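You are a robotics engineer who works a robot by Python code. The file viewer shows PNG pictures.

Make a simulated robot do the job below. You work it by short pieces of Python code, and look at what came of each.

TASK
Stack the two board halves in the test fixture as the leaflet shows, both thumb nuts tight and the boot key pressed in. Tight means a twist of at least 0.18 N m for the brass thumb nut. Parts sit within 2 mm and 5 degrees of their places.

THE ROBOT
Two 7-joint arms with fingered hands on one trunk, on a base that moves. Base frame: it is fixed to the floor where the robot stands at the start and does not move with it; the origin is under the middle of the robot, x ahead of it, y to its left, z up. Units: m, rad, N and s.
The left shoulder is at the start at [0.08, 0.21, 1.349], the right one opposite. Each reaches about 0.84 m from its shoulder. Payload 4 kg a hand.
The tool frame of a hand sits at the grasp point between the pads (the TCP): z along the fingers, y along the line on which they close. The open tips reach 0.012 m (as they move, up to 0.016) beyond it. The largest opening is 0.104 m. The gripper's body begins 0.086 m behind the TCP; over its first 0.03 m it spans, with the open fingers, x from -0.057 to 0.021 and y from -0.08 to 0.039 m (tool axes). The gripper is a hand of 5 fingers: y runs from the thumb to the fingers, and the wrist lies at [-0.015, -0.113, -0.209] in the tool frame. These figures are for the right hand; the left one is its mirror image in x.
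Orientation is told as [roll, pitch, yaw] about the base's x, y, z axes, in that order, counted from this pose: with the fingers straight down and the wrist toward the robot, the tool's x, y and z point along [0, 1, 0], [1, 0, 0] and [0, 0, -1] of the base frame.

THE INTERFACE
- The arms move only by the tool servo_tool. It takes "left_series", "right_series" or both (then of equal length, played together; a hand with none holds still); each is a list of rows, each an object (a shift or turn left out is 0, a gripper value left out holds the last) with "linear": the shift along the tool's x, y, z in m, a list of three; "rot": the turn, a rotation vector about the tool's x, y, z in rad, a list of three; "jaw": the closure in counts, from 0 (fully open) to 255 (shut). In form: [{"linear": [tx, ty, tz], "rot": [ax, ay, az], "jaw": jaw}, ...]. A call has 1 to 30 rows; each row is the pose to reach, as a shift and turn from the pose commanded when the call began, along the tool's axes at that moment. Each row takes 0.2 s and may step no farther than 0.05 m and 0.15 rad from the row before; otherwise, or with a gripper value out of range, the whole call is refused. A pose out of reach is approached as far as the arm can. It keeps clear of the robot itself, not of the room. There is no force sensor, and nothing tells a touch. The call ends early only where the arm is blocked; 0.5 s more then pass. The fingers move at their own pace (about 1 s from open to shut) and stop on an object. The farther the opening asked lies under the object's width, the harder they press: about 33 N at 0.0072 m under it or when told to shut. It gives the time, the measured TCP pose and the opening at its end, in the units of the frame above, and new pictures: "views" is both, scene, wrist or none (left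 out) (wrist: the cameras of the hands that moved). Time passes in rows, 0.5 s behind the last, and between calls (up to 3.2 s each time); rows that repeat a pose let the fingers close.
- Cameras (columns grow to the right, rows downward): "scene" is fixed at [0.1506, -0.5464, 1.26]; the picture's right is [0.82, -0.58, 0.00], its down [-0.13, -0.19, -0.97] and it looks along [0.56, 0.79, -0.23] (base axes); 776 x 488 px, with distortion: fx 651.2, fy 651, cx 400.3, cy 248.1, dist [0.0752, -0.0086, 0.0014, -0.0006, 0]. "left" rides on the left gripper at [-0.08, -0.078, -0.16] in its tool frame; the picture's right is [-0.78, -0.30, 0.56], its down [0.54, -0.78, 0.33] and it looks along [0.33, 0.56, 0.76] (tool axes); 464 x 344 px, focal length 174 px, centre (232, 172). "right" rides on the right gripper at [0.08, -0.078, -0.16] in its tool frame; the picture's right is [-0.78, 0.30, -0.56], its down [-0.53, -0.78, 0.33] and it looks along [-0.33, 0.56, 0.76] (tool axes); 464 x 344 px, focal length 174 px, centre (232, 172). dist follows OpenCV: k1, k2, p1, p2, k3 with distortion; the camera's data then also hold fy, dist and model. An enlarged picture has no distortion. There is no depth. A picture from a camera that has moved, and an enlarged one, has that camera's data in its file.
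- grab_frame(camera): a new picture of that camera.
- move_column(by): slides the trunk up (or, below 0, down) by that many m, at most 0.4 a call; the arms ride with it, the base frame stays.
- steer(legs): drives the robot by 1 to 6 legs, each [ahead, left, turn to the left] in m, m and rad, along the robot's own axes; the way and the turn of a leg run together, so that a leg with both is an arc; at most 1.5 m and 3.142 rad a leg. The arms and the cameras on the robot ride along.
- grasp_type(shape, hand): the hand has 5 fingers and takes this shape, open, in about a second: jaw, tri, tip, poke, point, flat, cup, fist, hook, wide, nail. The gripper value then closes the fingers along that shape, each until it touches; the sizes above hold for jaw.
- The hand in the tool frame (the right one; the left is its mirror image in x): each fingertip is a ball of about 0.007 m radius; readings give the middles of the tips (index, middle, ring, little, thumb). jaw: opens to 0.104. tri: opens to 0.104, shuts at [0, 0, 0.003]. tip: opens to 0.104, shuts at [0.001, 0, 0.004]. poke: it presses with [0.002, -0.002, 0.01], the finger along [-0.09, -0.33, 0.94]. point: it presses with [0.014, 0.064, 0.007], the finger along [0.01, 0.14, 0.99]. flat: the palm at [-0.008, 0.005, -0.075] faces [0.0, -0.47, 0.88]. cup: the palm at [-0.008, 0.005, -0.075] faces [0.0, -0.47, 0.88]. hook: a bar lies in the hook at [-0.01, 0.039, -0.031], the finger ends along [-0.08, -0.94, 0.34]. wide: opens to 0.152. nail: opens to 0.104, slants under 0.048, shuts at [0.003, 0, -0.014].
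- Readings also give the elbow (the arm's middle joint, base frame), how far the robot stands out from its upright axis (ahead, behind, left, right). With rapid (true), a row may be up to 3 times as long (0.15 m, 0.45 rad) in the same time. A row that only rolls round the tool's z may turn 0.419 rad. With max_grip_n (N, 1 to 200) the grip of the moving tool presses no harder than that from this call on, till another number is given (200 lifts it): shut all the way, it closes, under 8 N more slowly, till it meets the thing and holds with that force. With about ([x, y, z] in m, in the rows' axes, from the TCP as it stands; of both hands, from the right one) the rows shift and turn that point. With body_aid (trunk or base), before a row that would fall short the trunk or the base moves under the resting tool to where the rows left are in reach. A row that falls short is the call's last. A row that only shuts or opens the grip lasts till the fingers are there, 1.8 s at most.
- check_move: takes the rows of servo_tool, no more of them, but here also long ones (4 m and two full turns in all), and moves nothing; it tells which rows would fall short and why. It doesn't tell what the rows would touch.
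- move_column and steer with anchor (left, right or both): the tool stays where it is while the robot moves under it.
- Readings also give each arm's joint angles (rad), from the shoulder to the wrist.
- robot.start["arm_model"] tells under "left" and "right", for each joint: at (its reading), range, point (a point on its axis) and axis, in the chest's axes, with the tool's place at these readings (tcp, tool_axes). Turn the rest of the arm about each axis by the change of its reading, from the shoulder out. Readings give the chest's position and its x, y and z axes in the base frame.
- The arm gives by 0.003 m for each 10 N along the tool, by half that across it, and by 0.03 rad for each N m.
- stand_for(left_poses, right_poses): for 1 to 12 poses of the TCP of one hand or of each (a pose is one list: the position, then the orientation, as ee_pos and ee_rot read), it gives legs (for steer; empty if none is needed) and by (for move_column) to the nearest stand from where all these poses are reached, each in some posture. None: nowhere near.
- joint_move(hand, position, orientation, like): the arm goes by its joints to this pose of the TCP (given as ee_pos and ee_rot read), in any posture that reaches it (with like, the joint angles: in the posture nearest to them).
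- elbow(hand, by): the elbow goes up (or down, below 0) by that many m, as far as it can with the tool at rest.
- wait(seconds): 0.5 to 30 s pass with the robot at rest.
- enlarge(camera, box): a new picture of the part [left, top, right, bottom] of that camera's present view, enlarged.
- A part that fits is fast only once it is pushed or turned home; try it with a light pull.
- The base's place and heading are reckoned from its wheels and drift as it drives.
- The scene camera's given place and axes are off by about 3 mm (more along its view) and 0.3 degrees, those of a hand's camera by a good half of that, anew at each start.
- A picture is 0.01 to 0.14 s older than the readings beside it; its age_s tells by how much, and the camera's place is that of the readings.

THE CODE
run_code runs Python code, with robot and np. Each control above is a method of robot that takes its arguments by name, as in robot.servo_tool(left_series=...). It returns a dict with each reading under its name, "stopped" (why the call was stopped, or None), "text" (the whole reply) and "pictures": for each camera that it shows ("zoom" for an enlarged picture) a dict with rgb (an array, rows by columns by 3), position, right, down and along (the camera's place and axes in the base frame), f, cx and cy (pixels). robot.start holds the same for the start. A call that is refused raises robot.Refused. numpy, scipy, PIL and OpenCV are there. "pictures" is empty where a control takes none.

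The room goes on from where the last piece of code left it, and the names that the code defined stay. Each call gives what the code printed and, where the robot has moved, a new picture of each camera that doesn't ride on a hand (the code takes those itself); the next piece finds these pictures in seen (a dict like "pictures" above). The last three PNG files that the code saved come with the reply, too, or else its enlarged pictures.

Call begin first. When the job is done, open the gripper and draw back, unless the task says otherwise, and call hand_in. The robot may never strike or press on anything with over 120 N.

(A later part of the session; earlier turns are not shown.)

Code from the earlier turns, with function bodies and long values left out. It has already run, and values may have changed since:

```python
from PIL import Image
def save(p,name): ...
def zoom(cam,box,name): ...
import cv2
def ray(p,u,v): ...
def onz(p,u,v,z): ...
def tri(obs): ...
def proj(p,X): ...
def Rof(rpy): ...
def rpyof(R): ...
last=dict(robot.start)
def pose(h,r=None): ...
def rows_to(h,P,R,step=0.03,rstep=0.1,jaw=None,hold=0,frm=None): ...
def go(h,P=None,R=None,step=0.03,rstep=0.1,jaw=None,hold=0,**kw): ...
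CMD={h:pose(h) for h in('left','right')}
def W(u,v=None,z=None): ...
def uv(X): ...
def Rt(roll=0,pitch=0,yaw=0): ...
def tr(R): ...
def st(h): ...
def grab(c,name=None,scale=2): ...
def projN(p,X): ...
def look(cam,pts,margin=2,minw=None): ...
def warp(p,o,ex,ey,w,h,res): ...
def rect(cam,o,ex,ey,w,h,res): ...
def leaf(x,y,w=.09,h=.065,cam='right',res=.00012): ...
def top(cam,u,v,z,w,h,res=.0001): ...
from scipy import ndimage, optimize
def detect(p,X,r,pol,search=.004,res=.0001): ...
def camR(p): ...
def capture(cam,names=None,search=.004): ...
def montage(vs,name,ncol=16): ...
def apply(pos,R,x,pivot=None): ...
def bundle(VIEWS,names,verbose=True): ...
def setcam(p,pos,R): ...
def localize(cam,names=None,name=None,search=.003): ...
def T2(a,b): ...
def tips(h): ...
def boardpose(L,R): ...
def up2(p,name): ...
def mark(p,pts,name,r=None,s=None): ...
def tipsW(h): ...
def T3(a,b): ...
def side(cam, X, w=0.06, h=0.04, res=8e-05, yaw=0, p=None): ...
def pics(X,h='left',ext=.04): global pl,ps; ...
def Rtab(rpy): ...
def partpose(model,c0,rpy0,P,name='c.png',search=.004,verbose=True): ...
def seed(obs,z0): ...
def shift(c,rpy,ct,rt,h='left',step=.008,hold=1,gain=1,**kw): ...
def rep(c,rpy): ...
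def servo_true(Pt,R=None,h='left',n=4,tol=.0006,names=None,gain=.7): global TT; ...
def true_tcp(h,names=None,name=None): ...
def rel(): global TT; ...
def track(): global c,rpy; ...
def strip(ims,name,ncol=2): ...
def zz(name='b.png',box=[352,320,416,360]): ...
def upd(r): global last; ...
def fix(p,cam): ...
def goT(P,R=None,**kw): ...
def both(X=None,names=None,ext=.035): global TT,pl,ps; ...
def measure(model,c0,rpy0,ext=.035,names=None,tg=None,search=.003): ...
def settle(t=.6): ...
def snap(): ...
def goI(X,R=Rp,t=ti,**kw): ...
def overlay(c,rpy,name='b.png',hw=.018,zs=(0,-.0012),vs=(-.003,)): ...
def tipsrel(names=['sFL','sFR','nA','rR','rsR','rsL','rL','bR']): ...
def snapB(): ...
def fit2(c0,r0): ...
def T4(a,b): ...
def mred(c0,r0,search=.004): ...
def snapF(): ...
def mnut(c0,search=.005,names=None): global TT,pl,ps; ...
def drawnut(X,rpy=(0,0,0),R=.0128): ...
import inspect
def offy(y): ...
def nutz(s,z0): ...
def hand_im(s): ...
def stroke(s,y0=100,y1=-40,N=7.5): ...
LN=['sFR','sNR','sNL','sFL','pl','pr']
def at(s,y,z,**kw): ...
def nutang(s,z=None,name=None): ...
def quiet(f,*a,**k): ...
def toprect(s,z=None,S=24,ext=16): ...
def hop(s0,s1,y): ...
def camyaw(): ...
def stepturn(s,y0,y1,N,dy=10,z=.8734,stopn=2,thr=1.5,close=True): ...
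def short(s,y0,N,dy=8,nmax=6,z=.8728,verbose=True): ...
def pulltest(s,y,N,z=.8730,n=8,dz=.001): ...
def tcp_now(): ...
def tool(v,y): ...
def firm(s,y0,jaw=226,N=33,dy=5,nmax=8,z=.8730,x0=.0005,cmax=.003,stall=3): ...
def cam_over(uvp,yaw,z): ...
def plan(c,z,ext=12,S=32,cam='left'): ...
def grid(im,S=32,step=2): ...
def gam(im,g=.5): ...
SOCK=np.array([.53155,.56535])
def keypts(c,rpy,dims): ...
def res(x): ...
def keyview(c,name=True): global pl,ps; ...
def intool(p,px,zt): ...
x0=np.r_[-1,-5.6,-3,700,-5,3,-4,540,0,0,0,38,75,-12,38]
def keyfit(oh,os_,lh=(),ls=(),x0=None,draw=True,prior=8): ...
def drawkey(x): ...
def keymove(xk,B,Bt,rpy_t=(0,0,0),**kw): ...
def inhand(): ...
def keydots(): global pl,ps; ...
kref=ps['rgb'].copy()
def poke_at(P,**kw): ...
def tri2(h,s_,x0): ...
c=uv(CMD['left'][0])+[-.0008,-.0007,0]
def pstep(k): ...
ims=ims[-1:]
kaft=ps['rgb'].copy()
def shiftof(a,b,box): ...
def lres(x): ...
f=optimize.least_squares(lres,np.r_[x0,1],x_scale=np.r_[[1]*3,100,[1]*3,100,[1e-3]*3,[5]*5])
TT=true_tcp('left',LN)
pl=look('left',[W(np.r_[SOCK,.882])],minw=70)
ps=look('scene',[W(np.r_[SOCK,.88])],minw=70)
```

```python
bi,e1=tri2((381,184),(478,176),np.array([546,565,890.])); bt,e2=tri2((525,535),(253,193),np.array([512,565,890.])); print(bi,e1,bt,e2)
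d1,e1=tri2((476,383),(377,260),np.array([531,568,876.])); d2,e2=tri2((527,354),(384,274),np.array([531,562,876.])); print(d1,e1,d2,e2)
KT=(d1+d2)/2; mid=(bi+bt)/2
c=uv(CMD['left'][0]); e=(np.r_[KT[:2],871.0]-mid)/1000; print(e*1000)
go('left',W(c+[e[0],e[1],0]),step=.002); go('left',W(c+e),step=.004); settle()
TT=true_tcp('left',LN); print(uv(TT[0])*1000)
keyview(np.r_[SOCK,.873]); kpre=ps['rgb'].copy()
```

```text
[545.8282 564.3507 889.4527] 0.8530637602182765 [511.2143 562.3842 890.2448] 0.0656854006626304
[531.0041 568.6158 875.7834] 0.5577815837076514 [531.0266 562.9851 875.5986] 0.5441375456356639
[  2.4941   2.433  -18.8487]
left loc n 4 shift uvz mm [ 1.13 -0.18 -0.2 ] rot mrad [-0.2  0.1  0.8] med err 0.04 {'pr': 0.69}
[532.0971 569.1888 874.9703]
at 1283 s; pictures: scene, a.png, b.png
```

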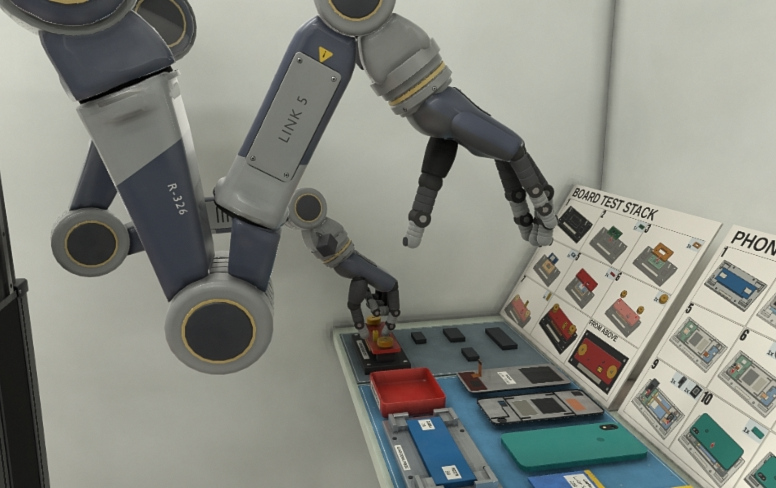

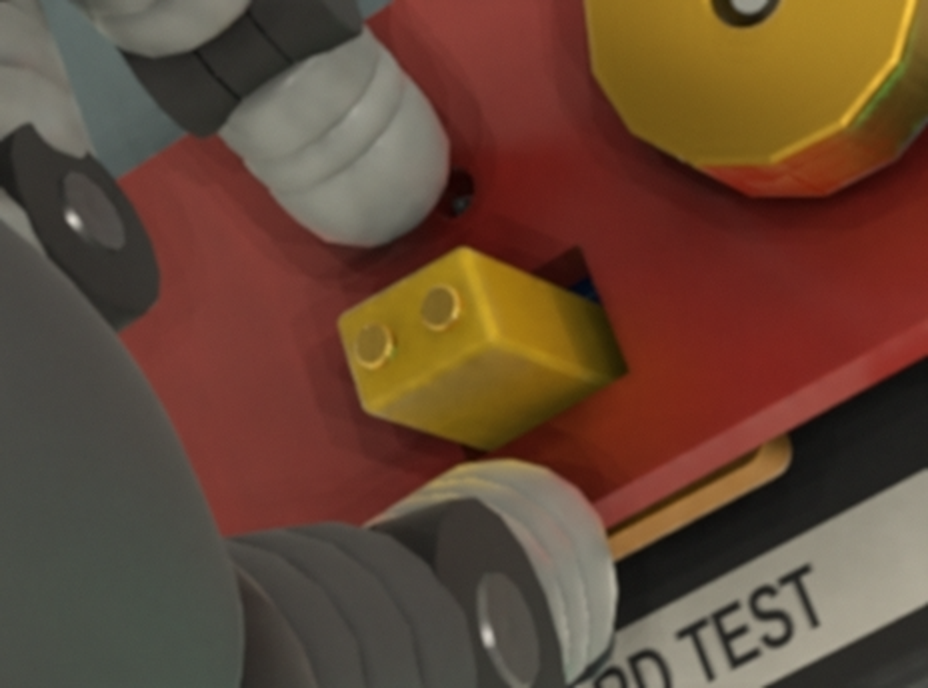

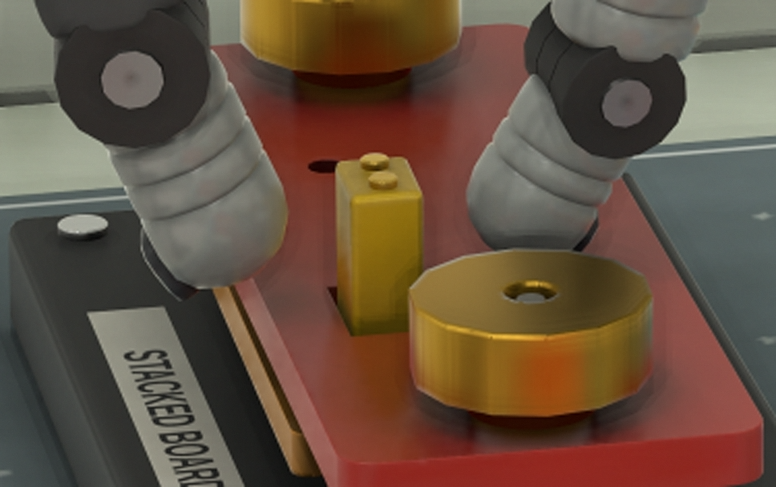

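```python
c=uv(CMD['left'][0])+[0,-.0012,0]
go('left',W(c),step=.001); settle()
go('left',jaw=255,max_grip_n=3); settle()
ims=[kpre[100:400,200:580]]; ims2=[]
def rep(k):
    TT=quiet(true_tcp,'left',LN); print(k,'tcp',(uv(TT[0])*1000).round(2),'lag',((uv(TT[0])-uv(CMD['left'][0]))*1000).round(2),tips('left')[[0,4]].ravel())
    keyview(np.r_[SOCK,.873],False); ims.append(ps['rgb'][100:400,200:580]); ims2.append(pl['rgb'])
rep(0)
for k in(1,2):
    go('left',W(c+[0,0,.001*k]),step=.0007); settle(); rep(k)
strip(ims,'b.png',4); strip(ims2,'a.png',3)
```

```text
0 tcp [531.71 567.59 874.2 ] lag [-1.83 -1.09  0.85] [ -0.9   8.9   3.9  -0.7 -10.3   3.5]
1 tcp [531.62 567.99 876.61] lag [-1.92 -0.69  2.26] [ -0.9   8.9   3.9   0.3 -11.4   4.3]
2 tcp [532.38 567.02 877.08] lag [-1.16 -1.66  1.73] [ -0.9   8.9   3.9   0.3 -11.4   4.3]
at 1288 s; pictures: scene, b.png, a.png
```

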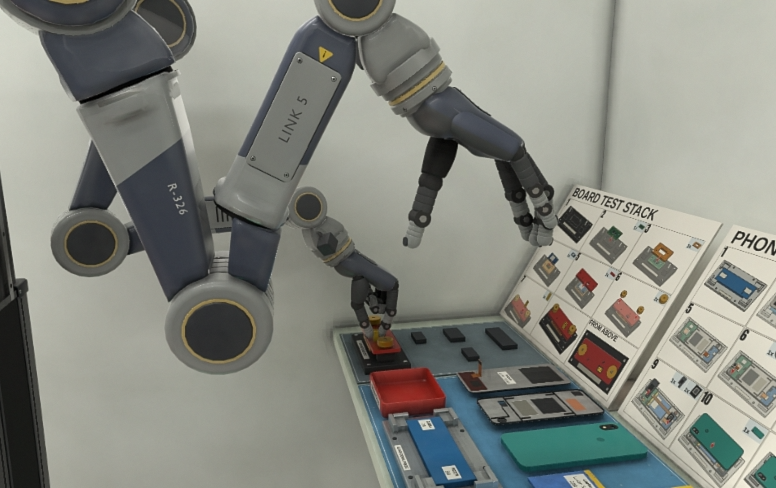

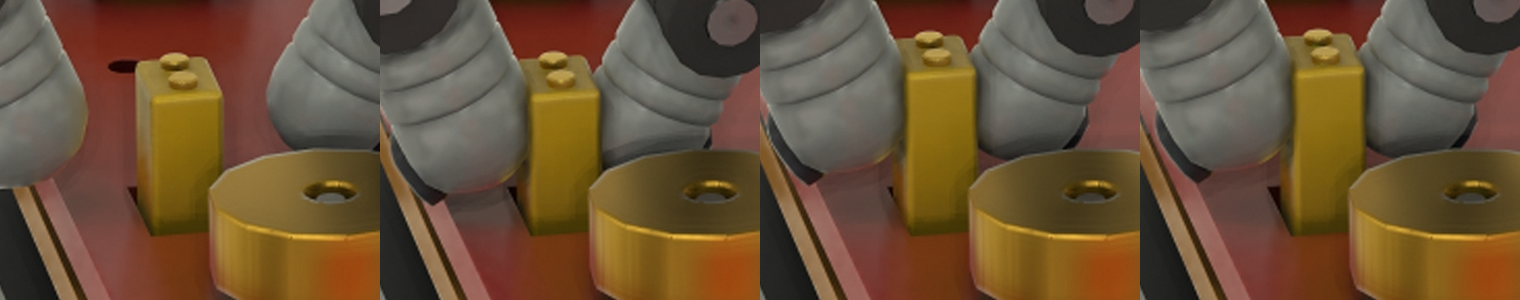

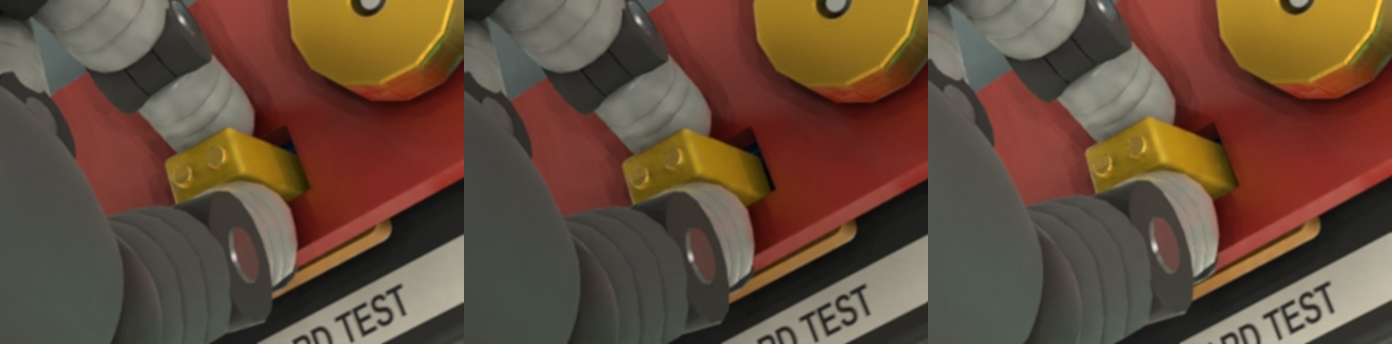

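```python
go('left',jaw=255,max_grip_n=5)
go('left',W(c+[0,0,.03]),step=.003); settle()
keyview(np.r_[SOCK,.90],False); Image.fromarray(ps['rgb']).save('c.png')
go('left',W([.63,.50,.92]),step=.01)
for sg in(1,-1): print(sg,uv(W([0,0,0])+Rt(sg*50,0,0)@[0,0,1]))
sg=1 if uv(W([0,0,0])+Rt(50,0,0)@[0,0,1])[1]<0 else -1
print(robot.check_move(left_series=rows_to('left',CMD['left'][0],Rt(sg*50,0,0),.03,.1,None,0))['text'])
```

```text
1 [ 0.      0.766  -0.6428]
-1 [-0.     -0.766  -0.6428]
every row is in reach
left fingertips at the last pose, as now bent (base frame): [[0.777, 0.214, 0.92], [0.786, 0.266, 0.951], [0.791, 0.281, 0.943], [0.795, 0.293, 0.938], [0.761, 0.221, 0.92]]
at 1294 s; pictures: scene, c.png
```

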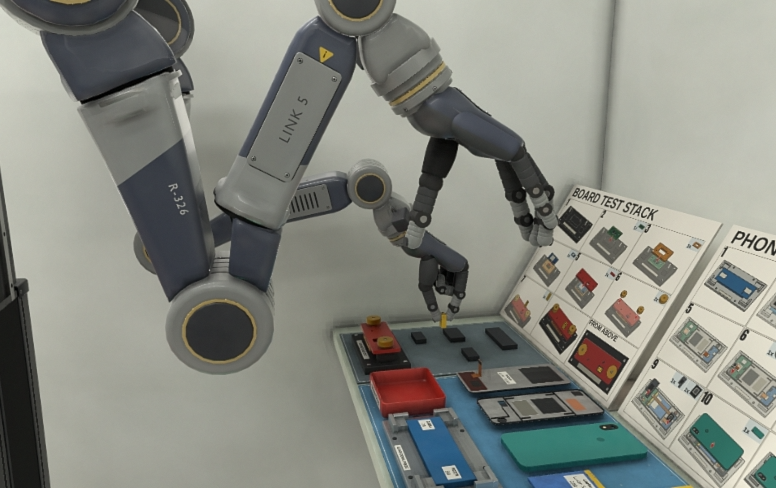

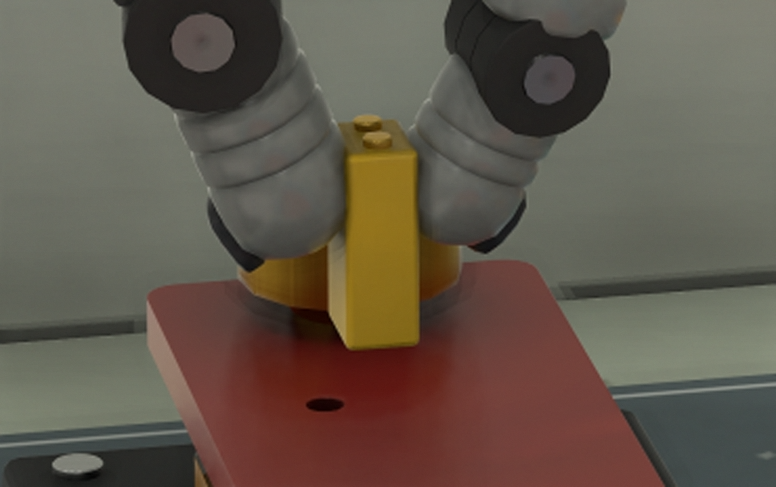

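```python
for a in(15,30,42,50):
    go('left',None,Rt(-a,0,0),rstep=.06); print(a,last['stands out'],uv(last['left_elbow']).round(3))
    if last['stands out'][2]>.385: break
settle()
P=uv(CMD['left'][0]+CMD['left'][1]@[0,0,.014])
ps=look('scene',[W(P)],minw=44); save(ps,'b.png')
```

```text
15 [0.531, 0.27, 0.294, 0.287] [0.223 0.551 1.049]
30 [0.531, 0.27, 0.34, 0.287] [0.223 0.551 1.046]
42 [0.531, 0.27, 0.378, 0.287] [0.23  0.553 1.05 ]
50 [0.531, 0.27, 0.396, 0.287] [0.235 0.555 1.049]
at 1300 s; pictures: scene, b.png
```

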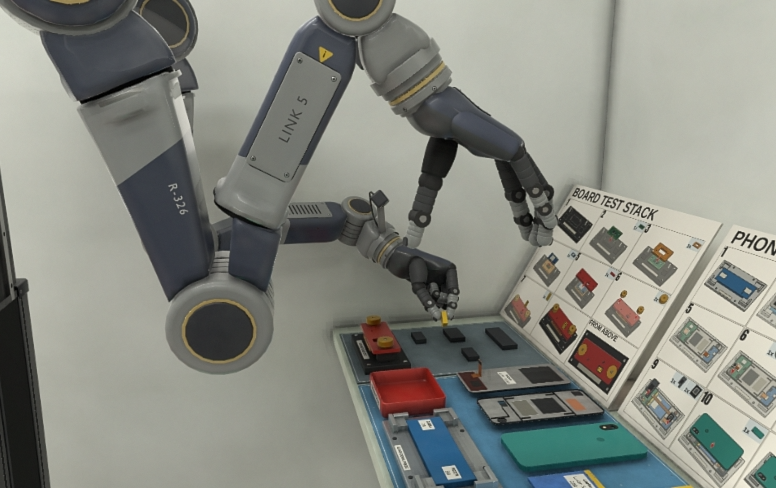

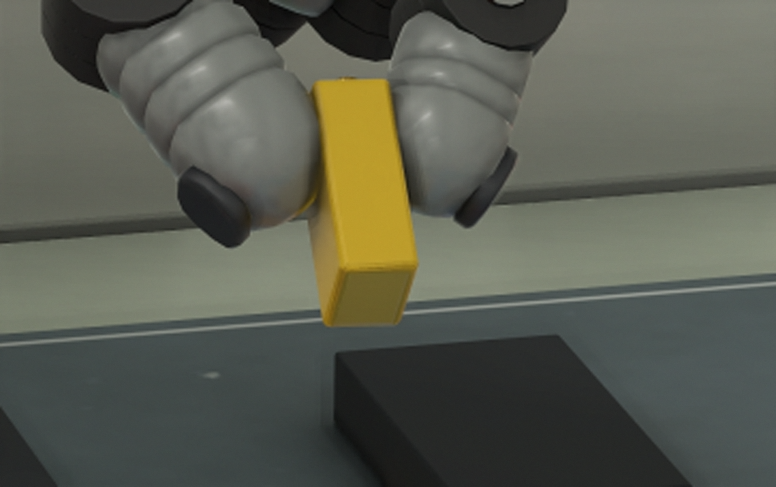

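```python
acc=[]
Q=W(P)
q=projN(fix(grab('scene'),'scene'),Q); print(q)
for i in range(6):
    z=robot.enlarge(camera='scene',box=[437,316,455,328])['pictures']['zoom']; acc.append(z['rgb'].astype(np.float32))
A=np.mean(acc,0); print(A.shape)
g=A[...,0]; lo,hi=np.percentile(g[g>90],[1,99]); G=np.clip((g-lo)/(hi-lo),0,1)*255
strip([A.astype(np.uint8),np.dstack([G]*3).astype(np.uint8)],'a.png',2)
go('left',None,Rt(0,0,0),rstep=.06); settle(); print(tips('left')[[0,4]])
```

```text
[445.8023 321.4898]
(487, 776, 3)
[[-1.2  8.6  4.2]
 [-0.5 -9.3  2.8]]
at 1304 s; pictures: scene, a.png
```

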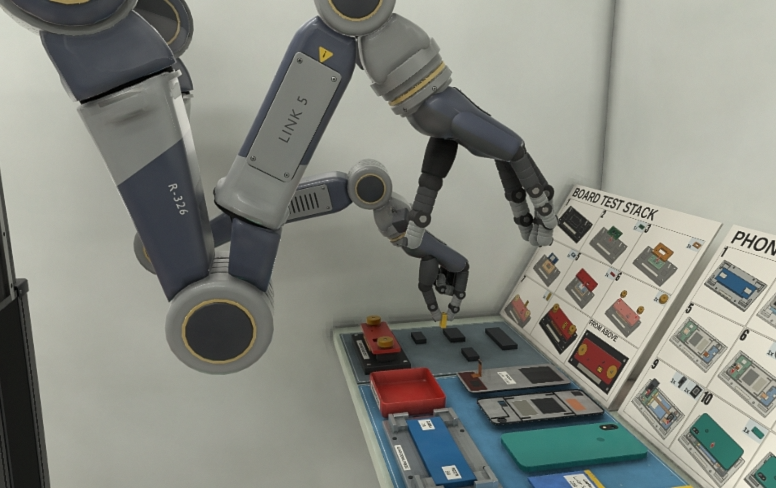

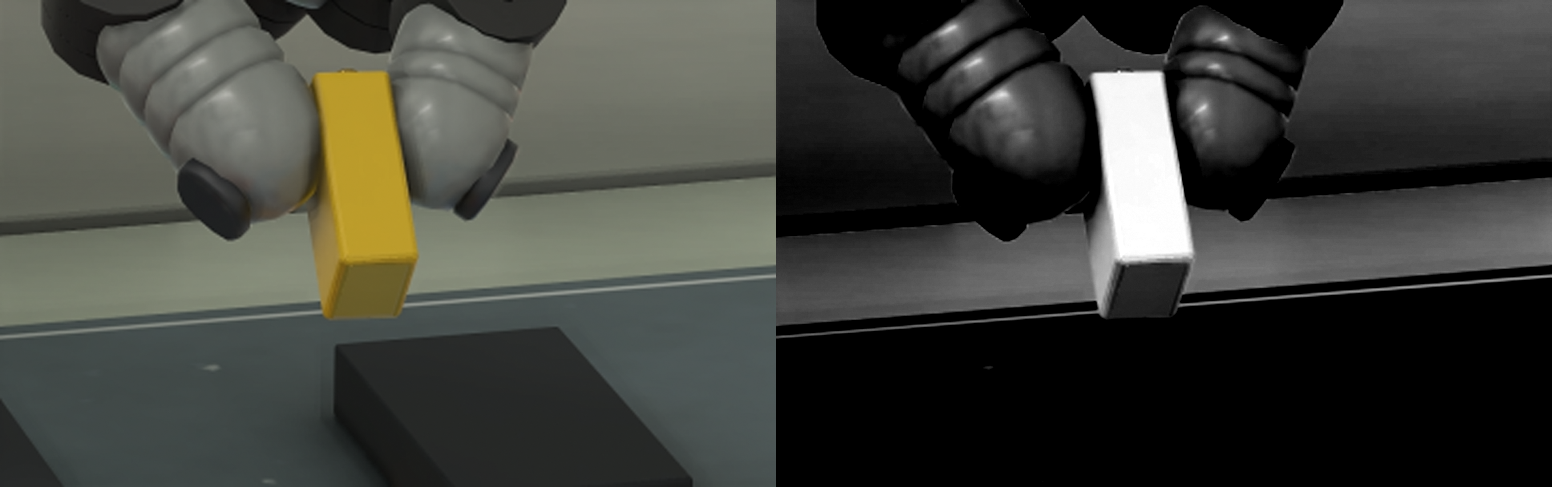

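```python
go('left',W([c[0],c[1],.915]),step=.012)
go('left',W([c[0],c[1],.884]),step=.005); settle()
TT=true_tcp('left',LN); print(uv(TT[0])*1000,tr(TT[1]),tips('left')[[0,4]].ravel())
keyview(np.r_[SOCK,.882])
```

```text
left loc n 4 shift uvz mm [-0.64  0.2   0.35] rot mrad [-0.1  0.8 -0.3] med err 0.04 {'pr': 0.24}
[532.127  568.2821 885.5452] [ 0.1428 -0.0946  0.171 ] [ -1.2   8.    4.2  -1.4 -10.4   3.8]
at 1309 s; pictures: scene, a.png, b.png
```

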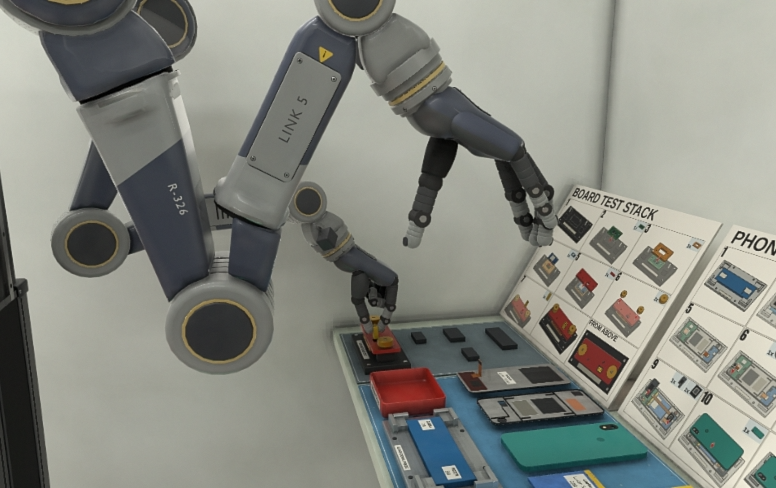

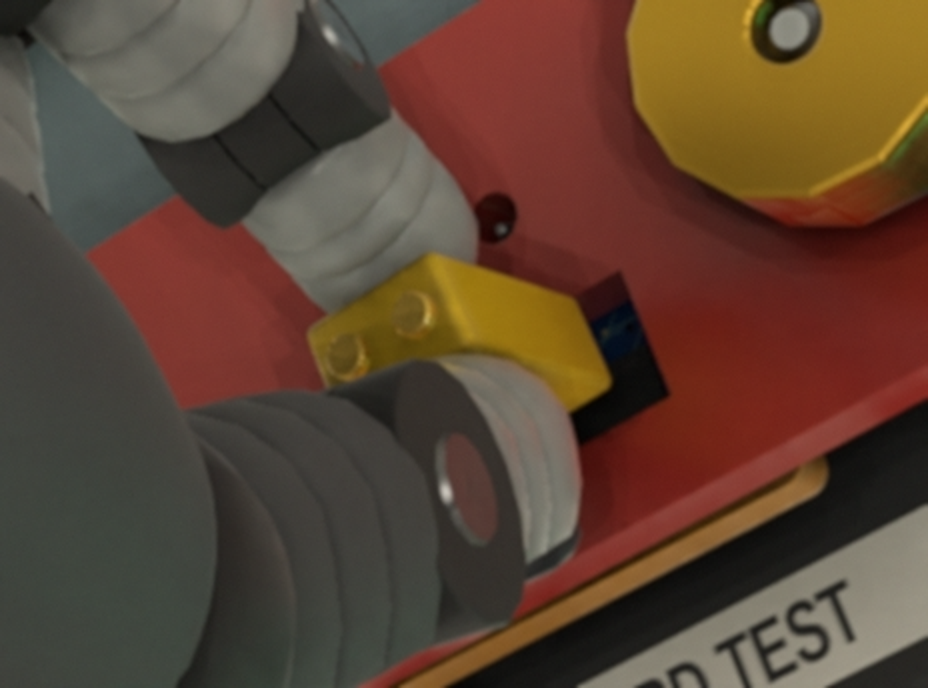

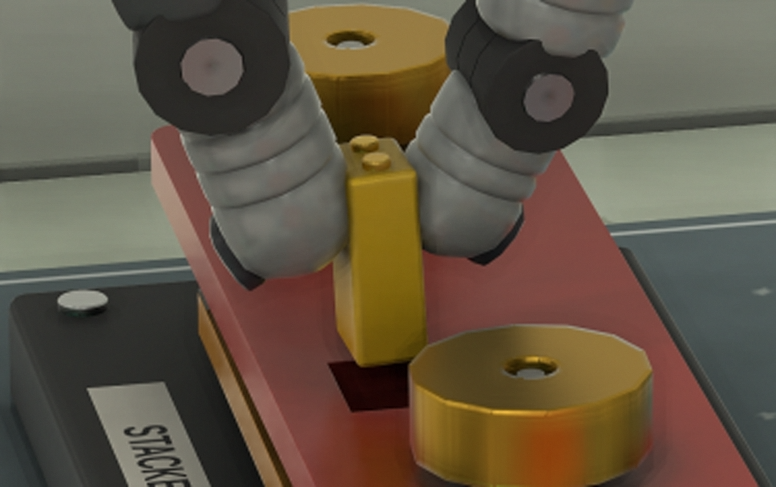

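```python
exec(inspect.getsource(keypts).replace('.0005','.0010'))
KD=(.0076,.0116,.0216)
xk,B=keyfit({'dL':(344,354),'dR':(411,310),'TFL':(304,331),'TFR':(433,250),'BFR':(576,294),'BNR':(615,387)},
 {'dL':(364,141),'dR':(376,158),'TFR':(417,173),'BNR':(357,368),'BNL':(337,334)},
 lh=[('BNR','BNL',(572,412))],ls=[('TFR','BFR',(425,322)),('TNL','BNL',(334,270)),('BNR','BFR',(408,363))],x0=np.r_[531,566,886,0,0,0.],prior=15)
```

```text
key top [530.42 565.98 885.54] rpy [-0.9 -2.2  1.2] bottom [531.24 565.68 863.96] res 1.4
at 1309 s; pictures: a.png, b.png
```

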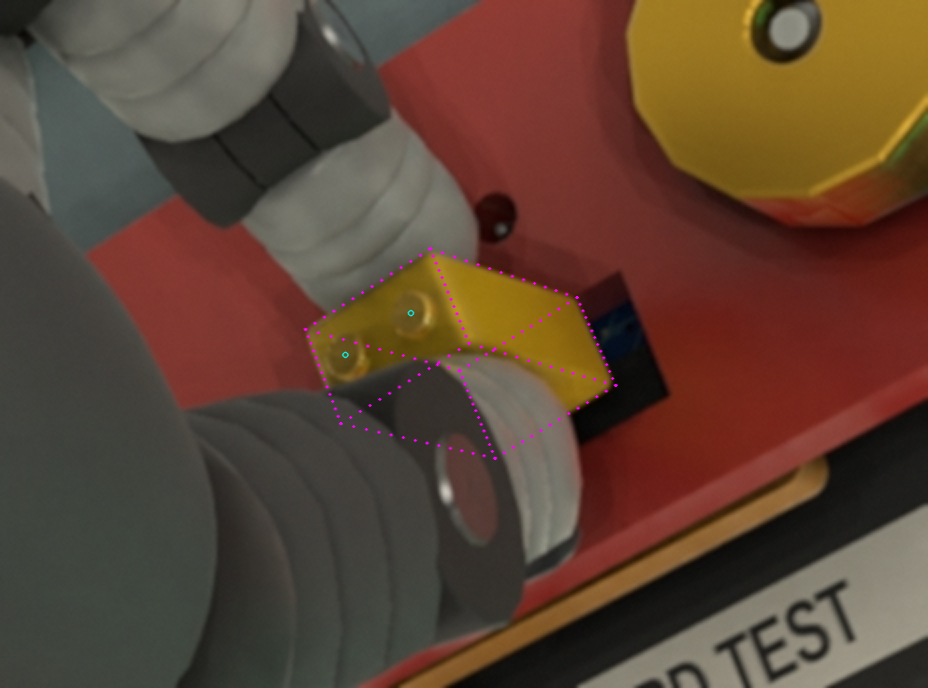

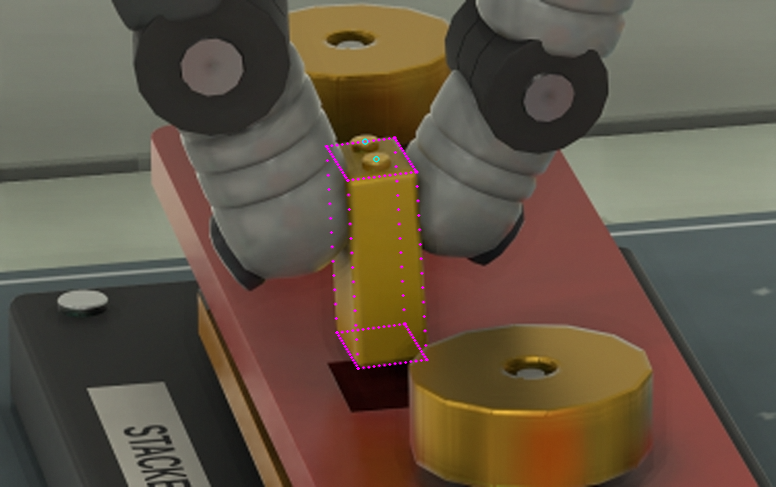

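```python
KB_t=TT[1].T@(W(B)-TT[0]); print(KB_t*1000)
keymove(xk,B,np.r_[SOCK,.8635],step=.002,rstep=.03); settle()
go('left',W(uv(CMD['left'][0])-[0,0,.007]),step=.002); settle()
def foot():
    global TT
    TT=quiet(true_tcp,'left',LN); return uv(TT[0]+TT[1]@KB_t)
gray=lambda x:cv2.cvtColor(x,cv2.COLOR_RGB2GRAY).astype(np.float32)
TPL=kref[148:215,352:415]
def ktop():
    # key top against its first resting picture (mm: picture right, up)
    p=look('scene',[W(np.r_[SOCK,.867])],minw=50); im=p['rgb']
    f=lambda x:(lambda g:g-cv2.GaussianBlur(g,(0,0),5))(gray(x))
    r=cv2.matchTemplate(f(im)[60:260,310:460],f(kref)[148:215,352:415],cv2.TM_CCOEFF_NORMED); j,i=np.unravel_index(r.argmax(),r.shape)
    sub=lambda a,b,c_:.5*(a-c_)/(a-2*b+c_)
    x=i+sub(*r[j,i-1:i+2])+310-352; y=j+sub(*r[j-1:j+2,i])+60-148
    return np.array([x/9.5,-y/8.9]).round(2),round(float(r.max()),2),im
def rep(tag):
    F=foot(); k,s_,im=ktop(); ims.append(im[100:400,280:500]); ims2.append(inhand()[::2,::2])
    print(tag,'foot',(F*1000).round(2),'lag',((uv(TT[0])-uv(CMD['left'][0]))*1000).round(2),'top',k,s_,tips('left')[[0,4]].ravel())
    return F
ims=[];ims2=[]
F=rep('a')
c=uv(CMD['left'][0]); c[:2]+=.7*(SOCK-F[:2])
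zc=c[2]-(F[2]-.8533)
for dz in(.002,.0012,.0006,0,-.0006):
    c[2]=zc+dz; go('left',W(c),step=.0006); settle(); F=rep(dz)
    if F[2]>.8538: c[:2]+=.4*(SOCK-F[:2])
strip(ims,'b.png',6); strip(ims2,'a.png',6)
```

```text
[-2.6539 -0.928  21.5794]
hand -> [534.72 568.01 883.53] [ 0.81  2.18 -1.19]
a foot [531.72 564.66 856.61] lag [-1.19 -1.01  1.64] top [0.93 3.5 ] 0.82 [ -1.2   9.    3.3  -1.3 -10.4   3.1]
0.002 foot [531.62 564.97 854.77] lag [-1.18 -1.17  1.11] top [0.82 1.86] 0.8 [ -1.2   9.    3.3  -1.3 -10.4   3.1]
0.0012 foot [531.63 564.98 854.87] lag [-1.13 -1.32  2.01] top [0.85 1.9 ] 0.81 [ -1.2   9.    3.3  -1.3 -10.4   3.1]
0.0006 foot [531.58 565.18 854.43] lag [-1.16 -1.25  2.17] top [0.21 1.77] 0.81 [ -1.3   8.3   4.    0.4 -11.1   3.5]
0 foot [531.46 564.53 853.35] lag [-1.26 -2.01  1.69] top [0.15 0.75] 0.81 [ -1.3   8.3   4.    0.4 -11.1   3.5]
-0.0006 foot [531.29 564.94 852.75] lag [-1.43 -1.58  1.69] top [-0.05 -0.07] 0.82 [ -1.3   8.3   4.   -1.4 -10.8   2.1]
at 1318 s; pictures: scene, b.png, a.png
```

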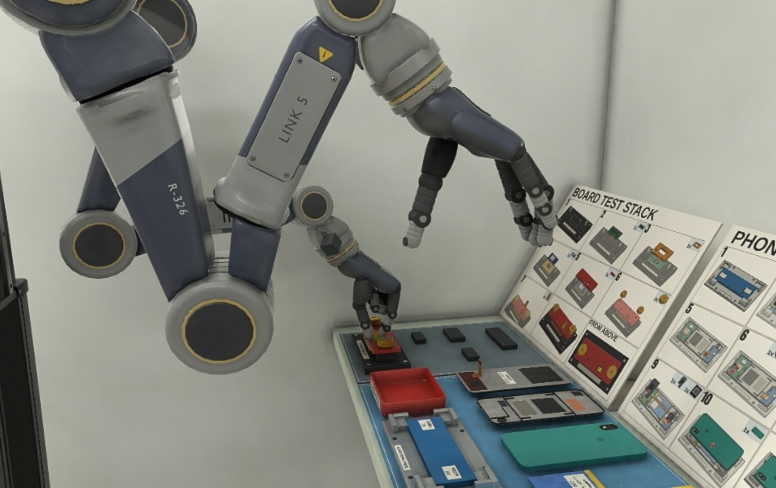

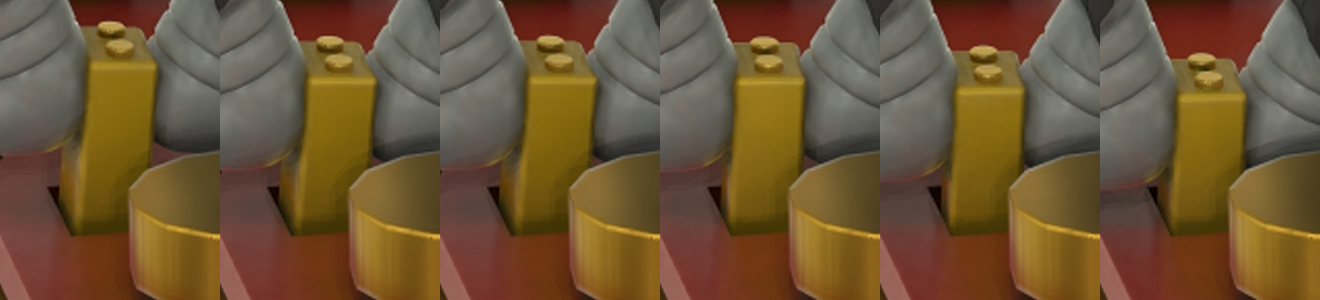

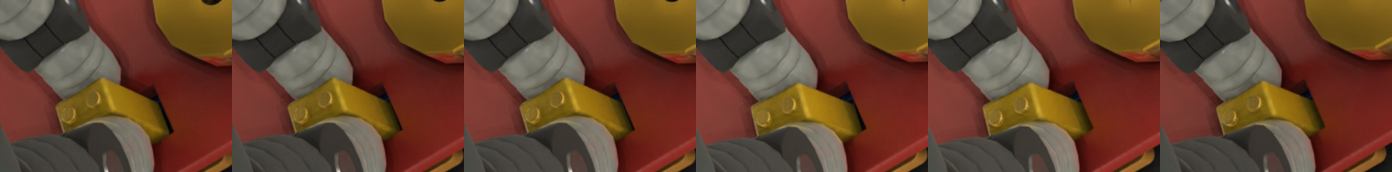

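```python
ims=[];ims2=[]
for dz in(-.0012,-.0018,-.0024,-.0012,-.0006,0,.0005,.001):
    c[2]=zc+dz; go('left',W(c),step=.0006); settle(); F=rep(dz)
strip(ims,'b.png',4); strip(ims2,'a.png',4)
```

```text
-0.0012 foot [531.3  565.17 852.29] lag [-1.41 -1.35  1.83] top [-0.15 -0.19] 0.79 [-1.1  6.9  4.1 -0.7 -8.7  2.7]
-0.0018 foot [531.24 565.34 852.29] lag [-1.48 -1.17  2.43] top [ 0.32 -0.  ] 0.78 [-1.1  6.9  4.1 -0.7 -8.7  2.7]
-0.0024 foot [531.27 565.35 852.27] lag [-1.45 -1.17  3.  ] top [ 0.32 -0.  ] 0.78 [-1.1  6.9  4.1 -0.7 -8.7  2.7]
-0.0012 foot [531.26 565.31 852.27] lag [-1.46 -1.2   1.81] top [0.24 0.02] 0.78 [-1.1  6.9  4.1 -0.7 -8.7  2.7]
-0.0006 foot [531.08 565.54 852.91] lag [-1.63 -0.94  1.84] top [0.16 0.36] 0.74 [-1.1  6.9  4.1 -0.7 -8.7  2.7]
0 foot [531.1  565.81 853.4 ] lag [-1.62 -0.67  1.74] top [0.11 0.94] 0.75 [-1.1  6.9  4.1 -0.7 -8.7  2.7]
0.0005 foot [531.08 565.79 853.37] lag [-1.63 -0.7   1.2 ] top [0.11 0.92] 0.76 [-1.1  6.9  4.1 -0.7 -8.7  2.7]
0.001 foot [530.96 565.33 854.22] lag [-1.73 -1.18  1.56] top [-0.03  1.77] 0.75 [-1.1  6.9  4.1 -0.7 -8.7  2.7]
at 1326 s; pictures: scene, b.png, a.png
```

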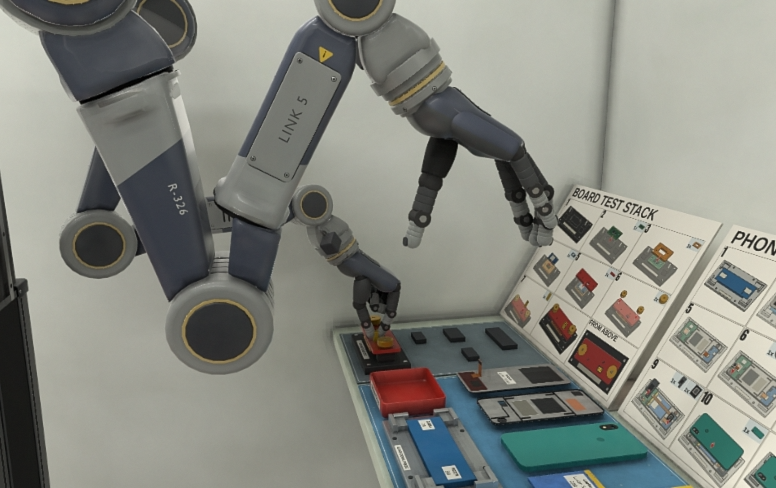

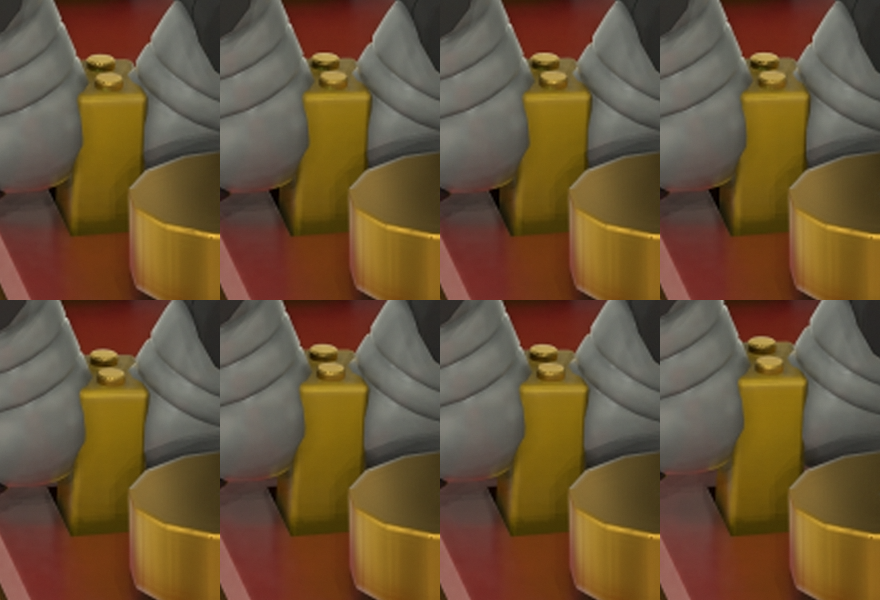

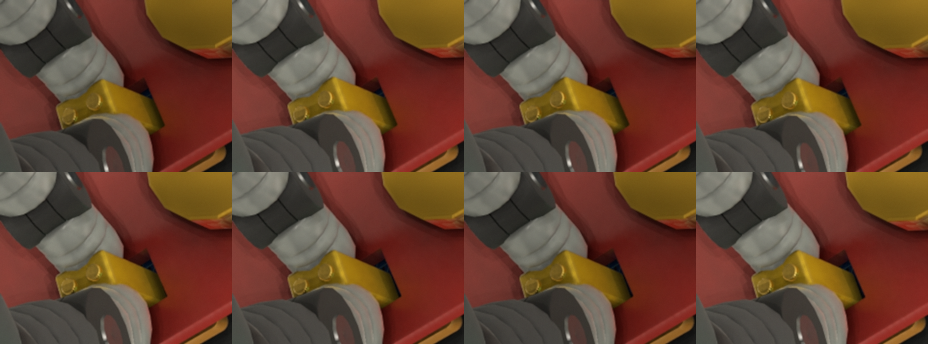

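```python
ims=[];ims2=[]
c[0]+=.0001; c[1]-=.0001
for dz in(-.0004,-.0014,-.0024,-.0034,-.0044,-.0054):
    c[2]=zc+dz; go('left',W(c),step=.0006); settle(); F=rep(dz)
    if F[2]<.8503: break
strip(ims,'b.png',6); strip(ims2,'a.png',6)
```

```text
-0.0004 foot [531.81 565.5  853.08] lag [-1.01 -0.94  1.82] top [0.84 0.82] 0.74 [-1.1  6.9  4.1 -0.7 -8.7  2.7]
-0.0014 foot [531.81 565.78 852.46] lag [-0.98 -0.64  2.2 ] top [0.75 0.19] 0.74 [-1.1  6.9  4.1 -0.7 -8.7  2.7]
-0.0024 foot [531.49 565.47 851.25] lag [-1.28 -0.93  1.98] top [0.4  0.21] 0.74 [-1.2  6.1  4.3 -0.7 -6.6  1.8]
-0.0034 foot [531.74 565.57 850.91] lag [-1.12 -0.85  2.65] top [0.43 0.14] 0.73 [-1.2  6.1  4.3 -0.7 -6.6  1.8]
-0.0044 foot [531.75 565.59 850.96] lag [-1.12 -0.82  3.7 ] top [0.3  0.02] 0.76 [-1.2  6.1  4.3 -0.6 -7.5  2.2]
-0.0054 foot [532.15 565.76 850.84] lag [-0.74 -0.65  4.59] top [ 0.19 -0.07] 0.72 [-2.4  5.   3.3 -0.6 -7.5  2.2]
at 1333 s; pictures: scene, b.png, a.png
```

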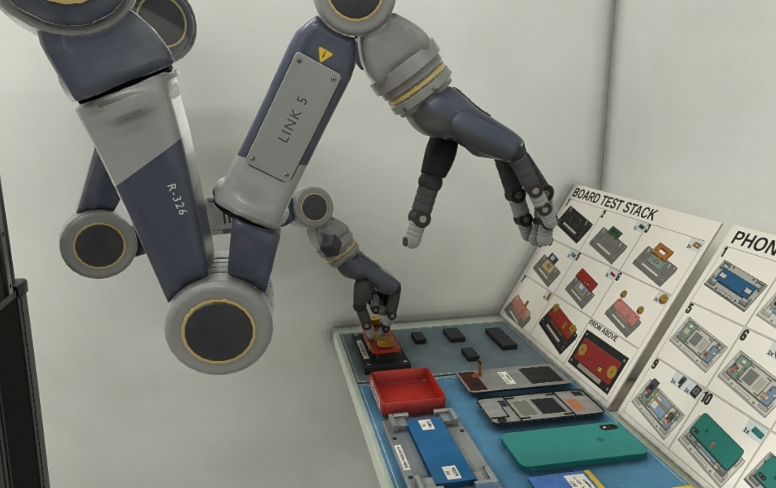

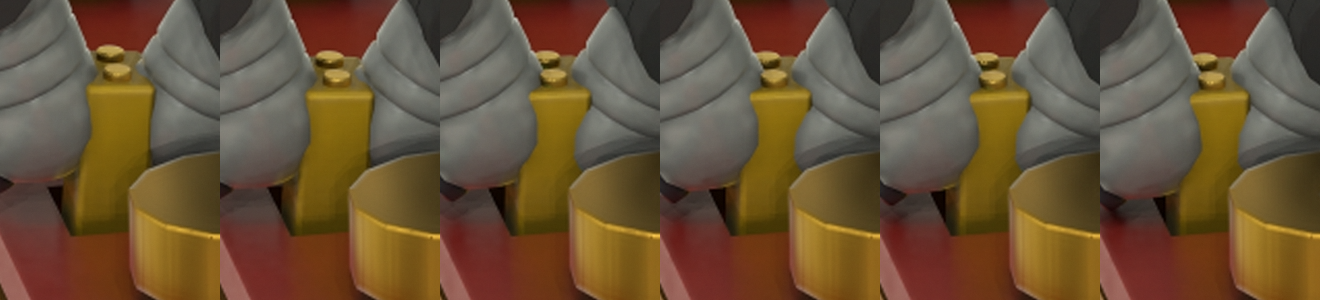

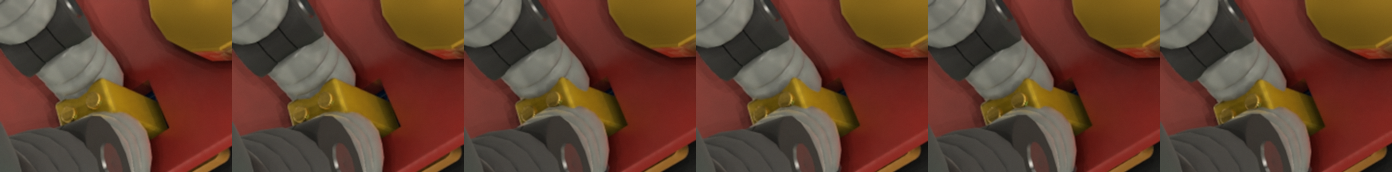

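```python
ims=[];ims2=[]
for dz in(-.004,-.003,-.0022,-.0015,-.0008):
    c[2]=zc+dz; go('left',W(c),step=.0006); settle(); F=rep(dz)
    if ktop()[0][1]>.7: break
strip(ims,'b.png',5); strip(ims2,'a.png',5)
```

```text
-0.004 foot [531.68 565.68 850.93] lag [-1.19 -0.73  3.28] top [ 0.14 -0.01] 0.74 [-0.8  6.9  3.6 -0.6 -7.5  2.2]
-0.003 foot [531.45 565.56 851.03] lag [-1.36 -0.86  2.37] top [ 0.04 -0.03] 0.74 [-0.8  6.9  3.6 -0.6 -7.5  2.2]
-0.0022 foot [531.43 565.58 851.07] lag [-1.39 -0.84  1.61] top [ 0.04 -0.03] 0.74 [-0.8  6.9  3.6 -0.6 -7.5  2.2]
-0.0015 foot [531.07 564.86 851.53] lag [-1.73 -1.56  1.37] top [-0.14 -0.  ] 0.76 [-0.8  6.9  3.6 -0.6 -7.5  2.2]
-0.0008 foot [531.54 565.21 852.45] lag [-1.29 -1.2   1.59] top [0.2  0.26] 0.69 [-0.8  6.9  3.6 -0.6 -7.5  2.2]
at 1339 s; pictures: scene, b.png, a.png
```

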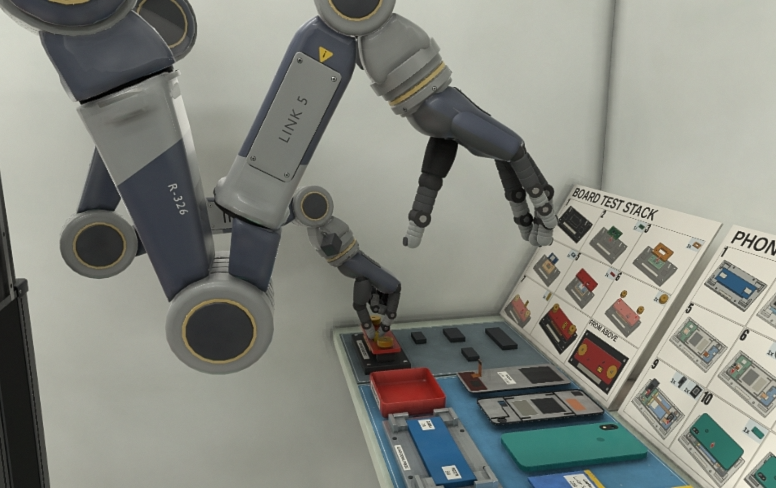

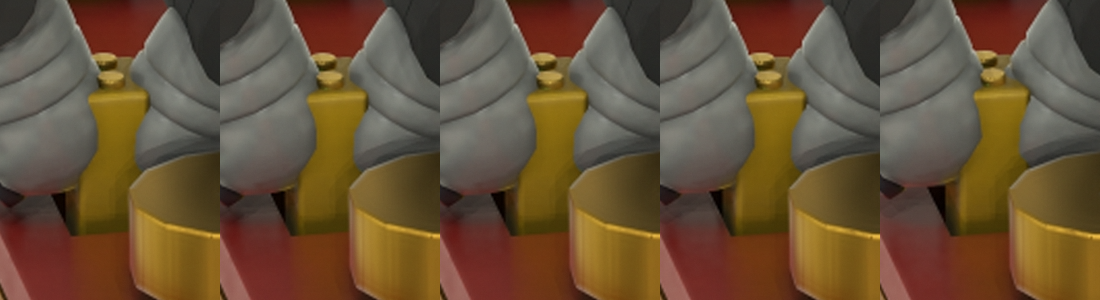

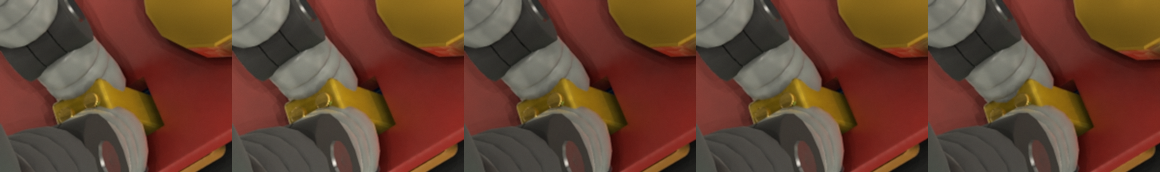

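```python
ims=[];ims2=[]
for dz in(-.0002,.0004,.001):
    c[2]=zc+dz; go('left',W(c),step=.0006); settle(); F=rep(dz)
    if ktop()[0][1]>1.2: break
keyview(np.r_[SOCK,.873]); drawkey(np.r_[SOCK*1000,874.9,0,0,0]); strip(ims,'c.png',3)
```

```text
-0.0002 foot [531.49 565.34 852.34] lag [-1.33 -1.07  0.88] top [0.29 0.28] 0.7 [-0.8  6.9  3.6 -1.6 -8.4  1.5]
0.0004 foot [531.4  565.53 852.76] lag [-1.43 -0.89  0.7 ] top [0.31 0.36] 0.64 [-0.8  6.9  3.6 -0.8 -7.9  2. ]
0.001 foot [531.26 565.3  853.41] lag [-1.56 -1.12  0.75] top [0.36 0.37] 0.59 [-0.8  6.9  3.6 -0.8 -7.9  2. ]
at 1342 s; pictures: scene, a.png, b.png, c.png
```

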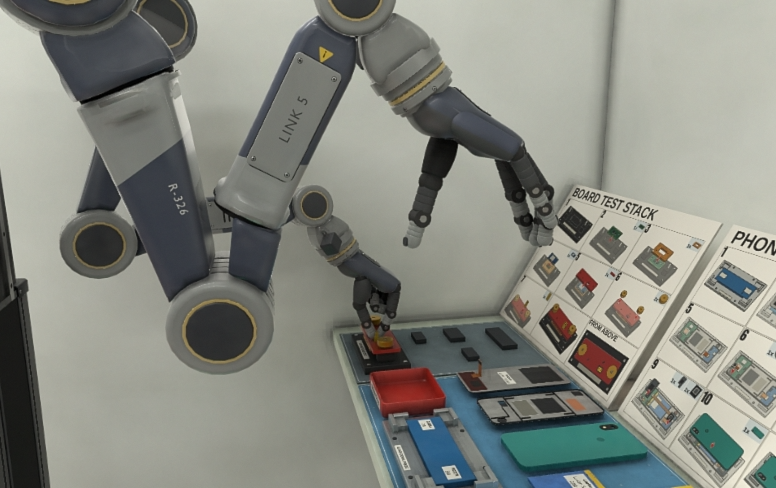

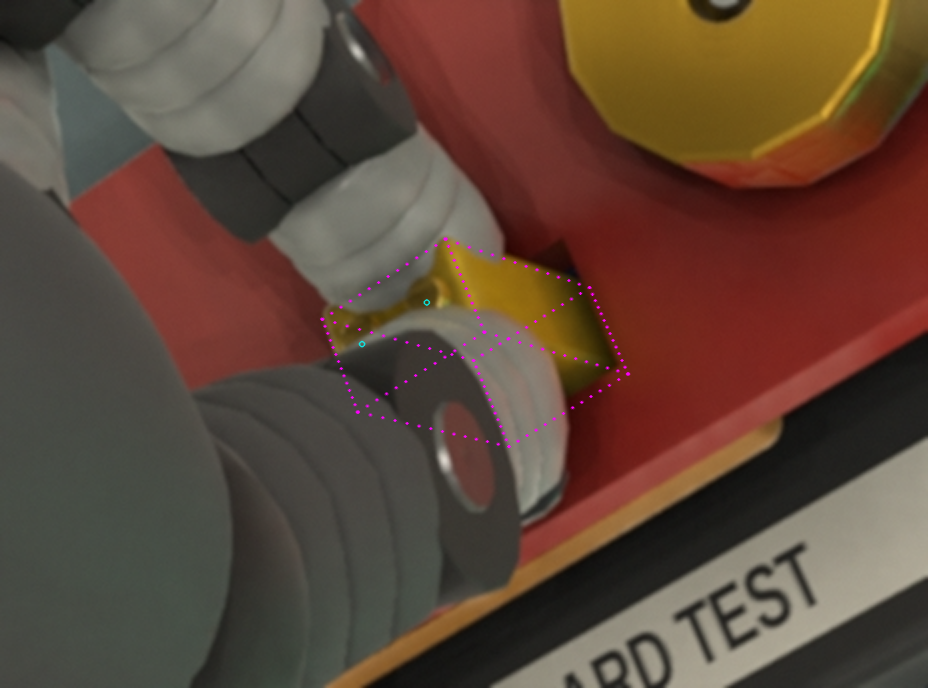

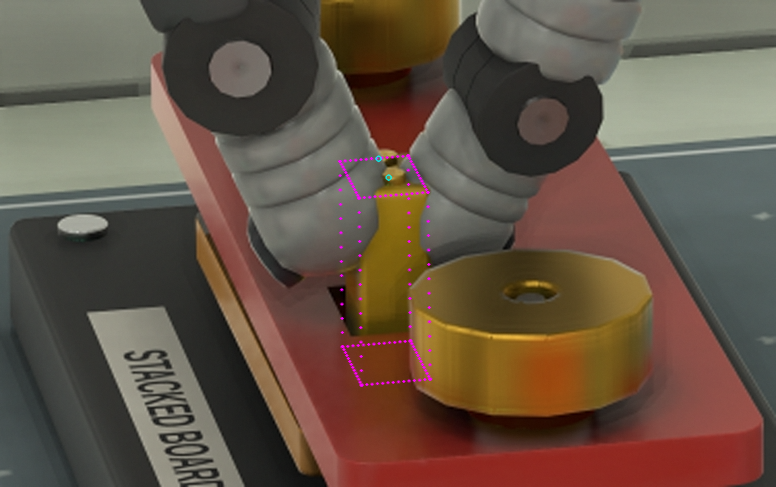

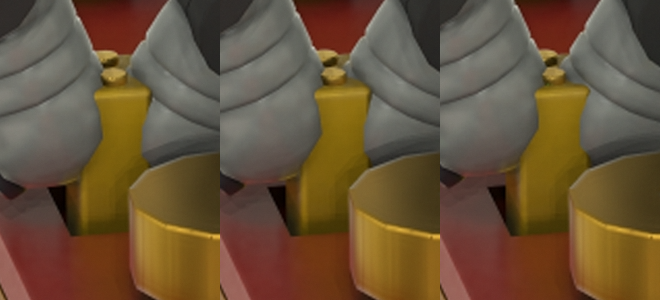

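```python
ims=[];ims2=[]
c[2]=zc+.0001; go('left',W(c),step=.0005); settle(); rep('neutral')
go('left',jaw=215,hold=2); settle(); rep('open')
keyview(np.r_[SOCK,.873]); drawkey(np.r_[SOCK*1000,874.9,0,0,0]); k2=ps['rgb'].copy()
print(shiftof(kref,k2,(345,145,430,215)))
strip([kref[100:400,280:500]]+ims,'c.png',3)
```

```text
neutral foot [531.26 565.54 853.19] lag [-1.57 -0.89  1.43] top [0.31 0.41] 0.6 [-0.8  6.9  3.6 -0.8 -7.9  2. ]
open foot [531.18 565.61 853.89] lag [-1.64 -0.81  2.13] top [ 0.07 -0.18] 0.93 [  0.2  15.5   3.9  -0.1 -16.2   3.5]
(array([0.97, 1.51], dtype=float32), 0.922)
at 1345 s; pictures: scene, a.png, b.png, c.png
```

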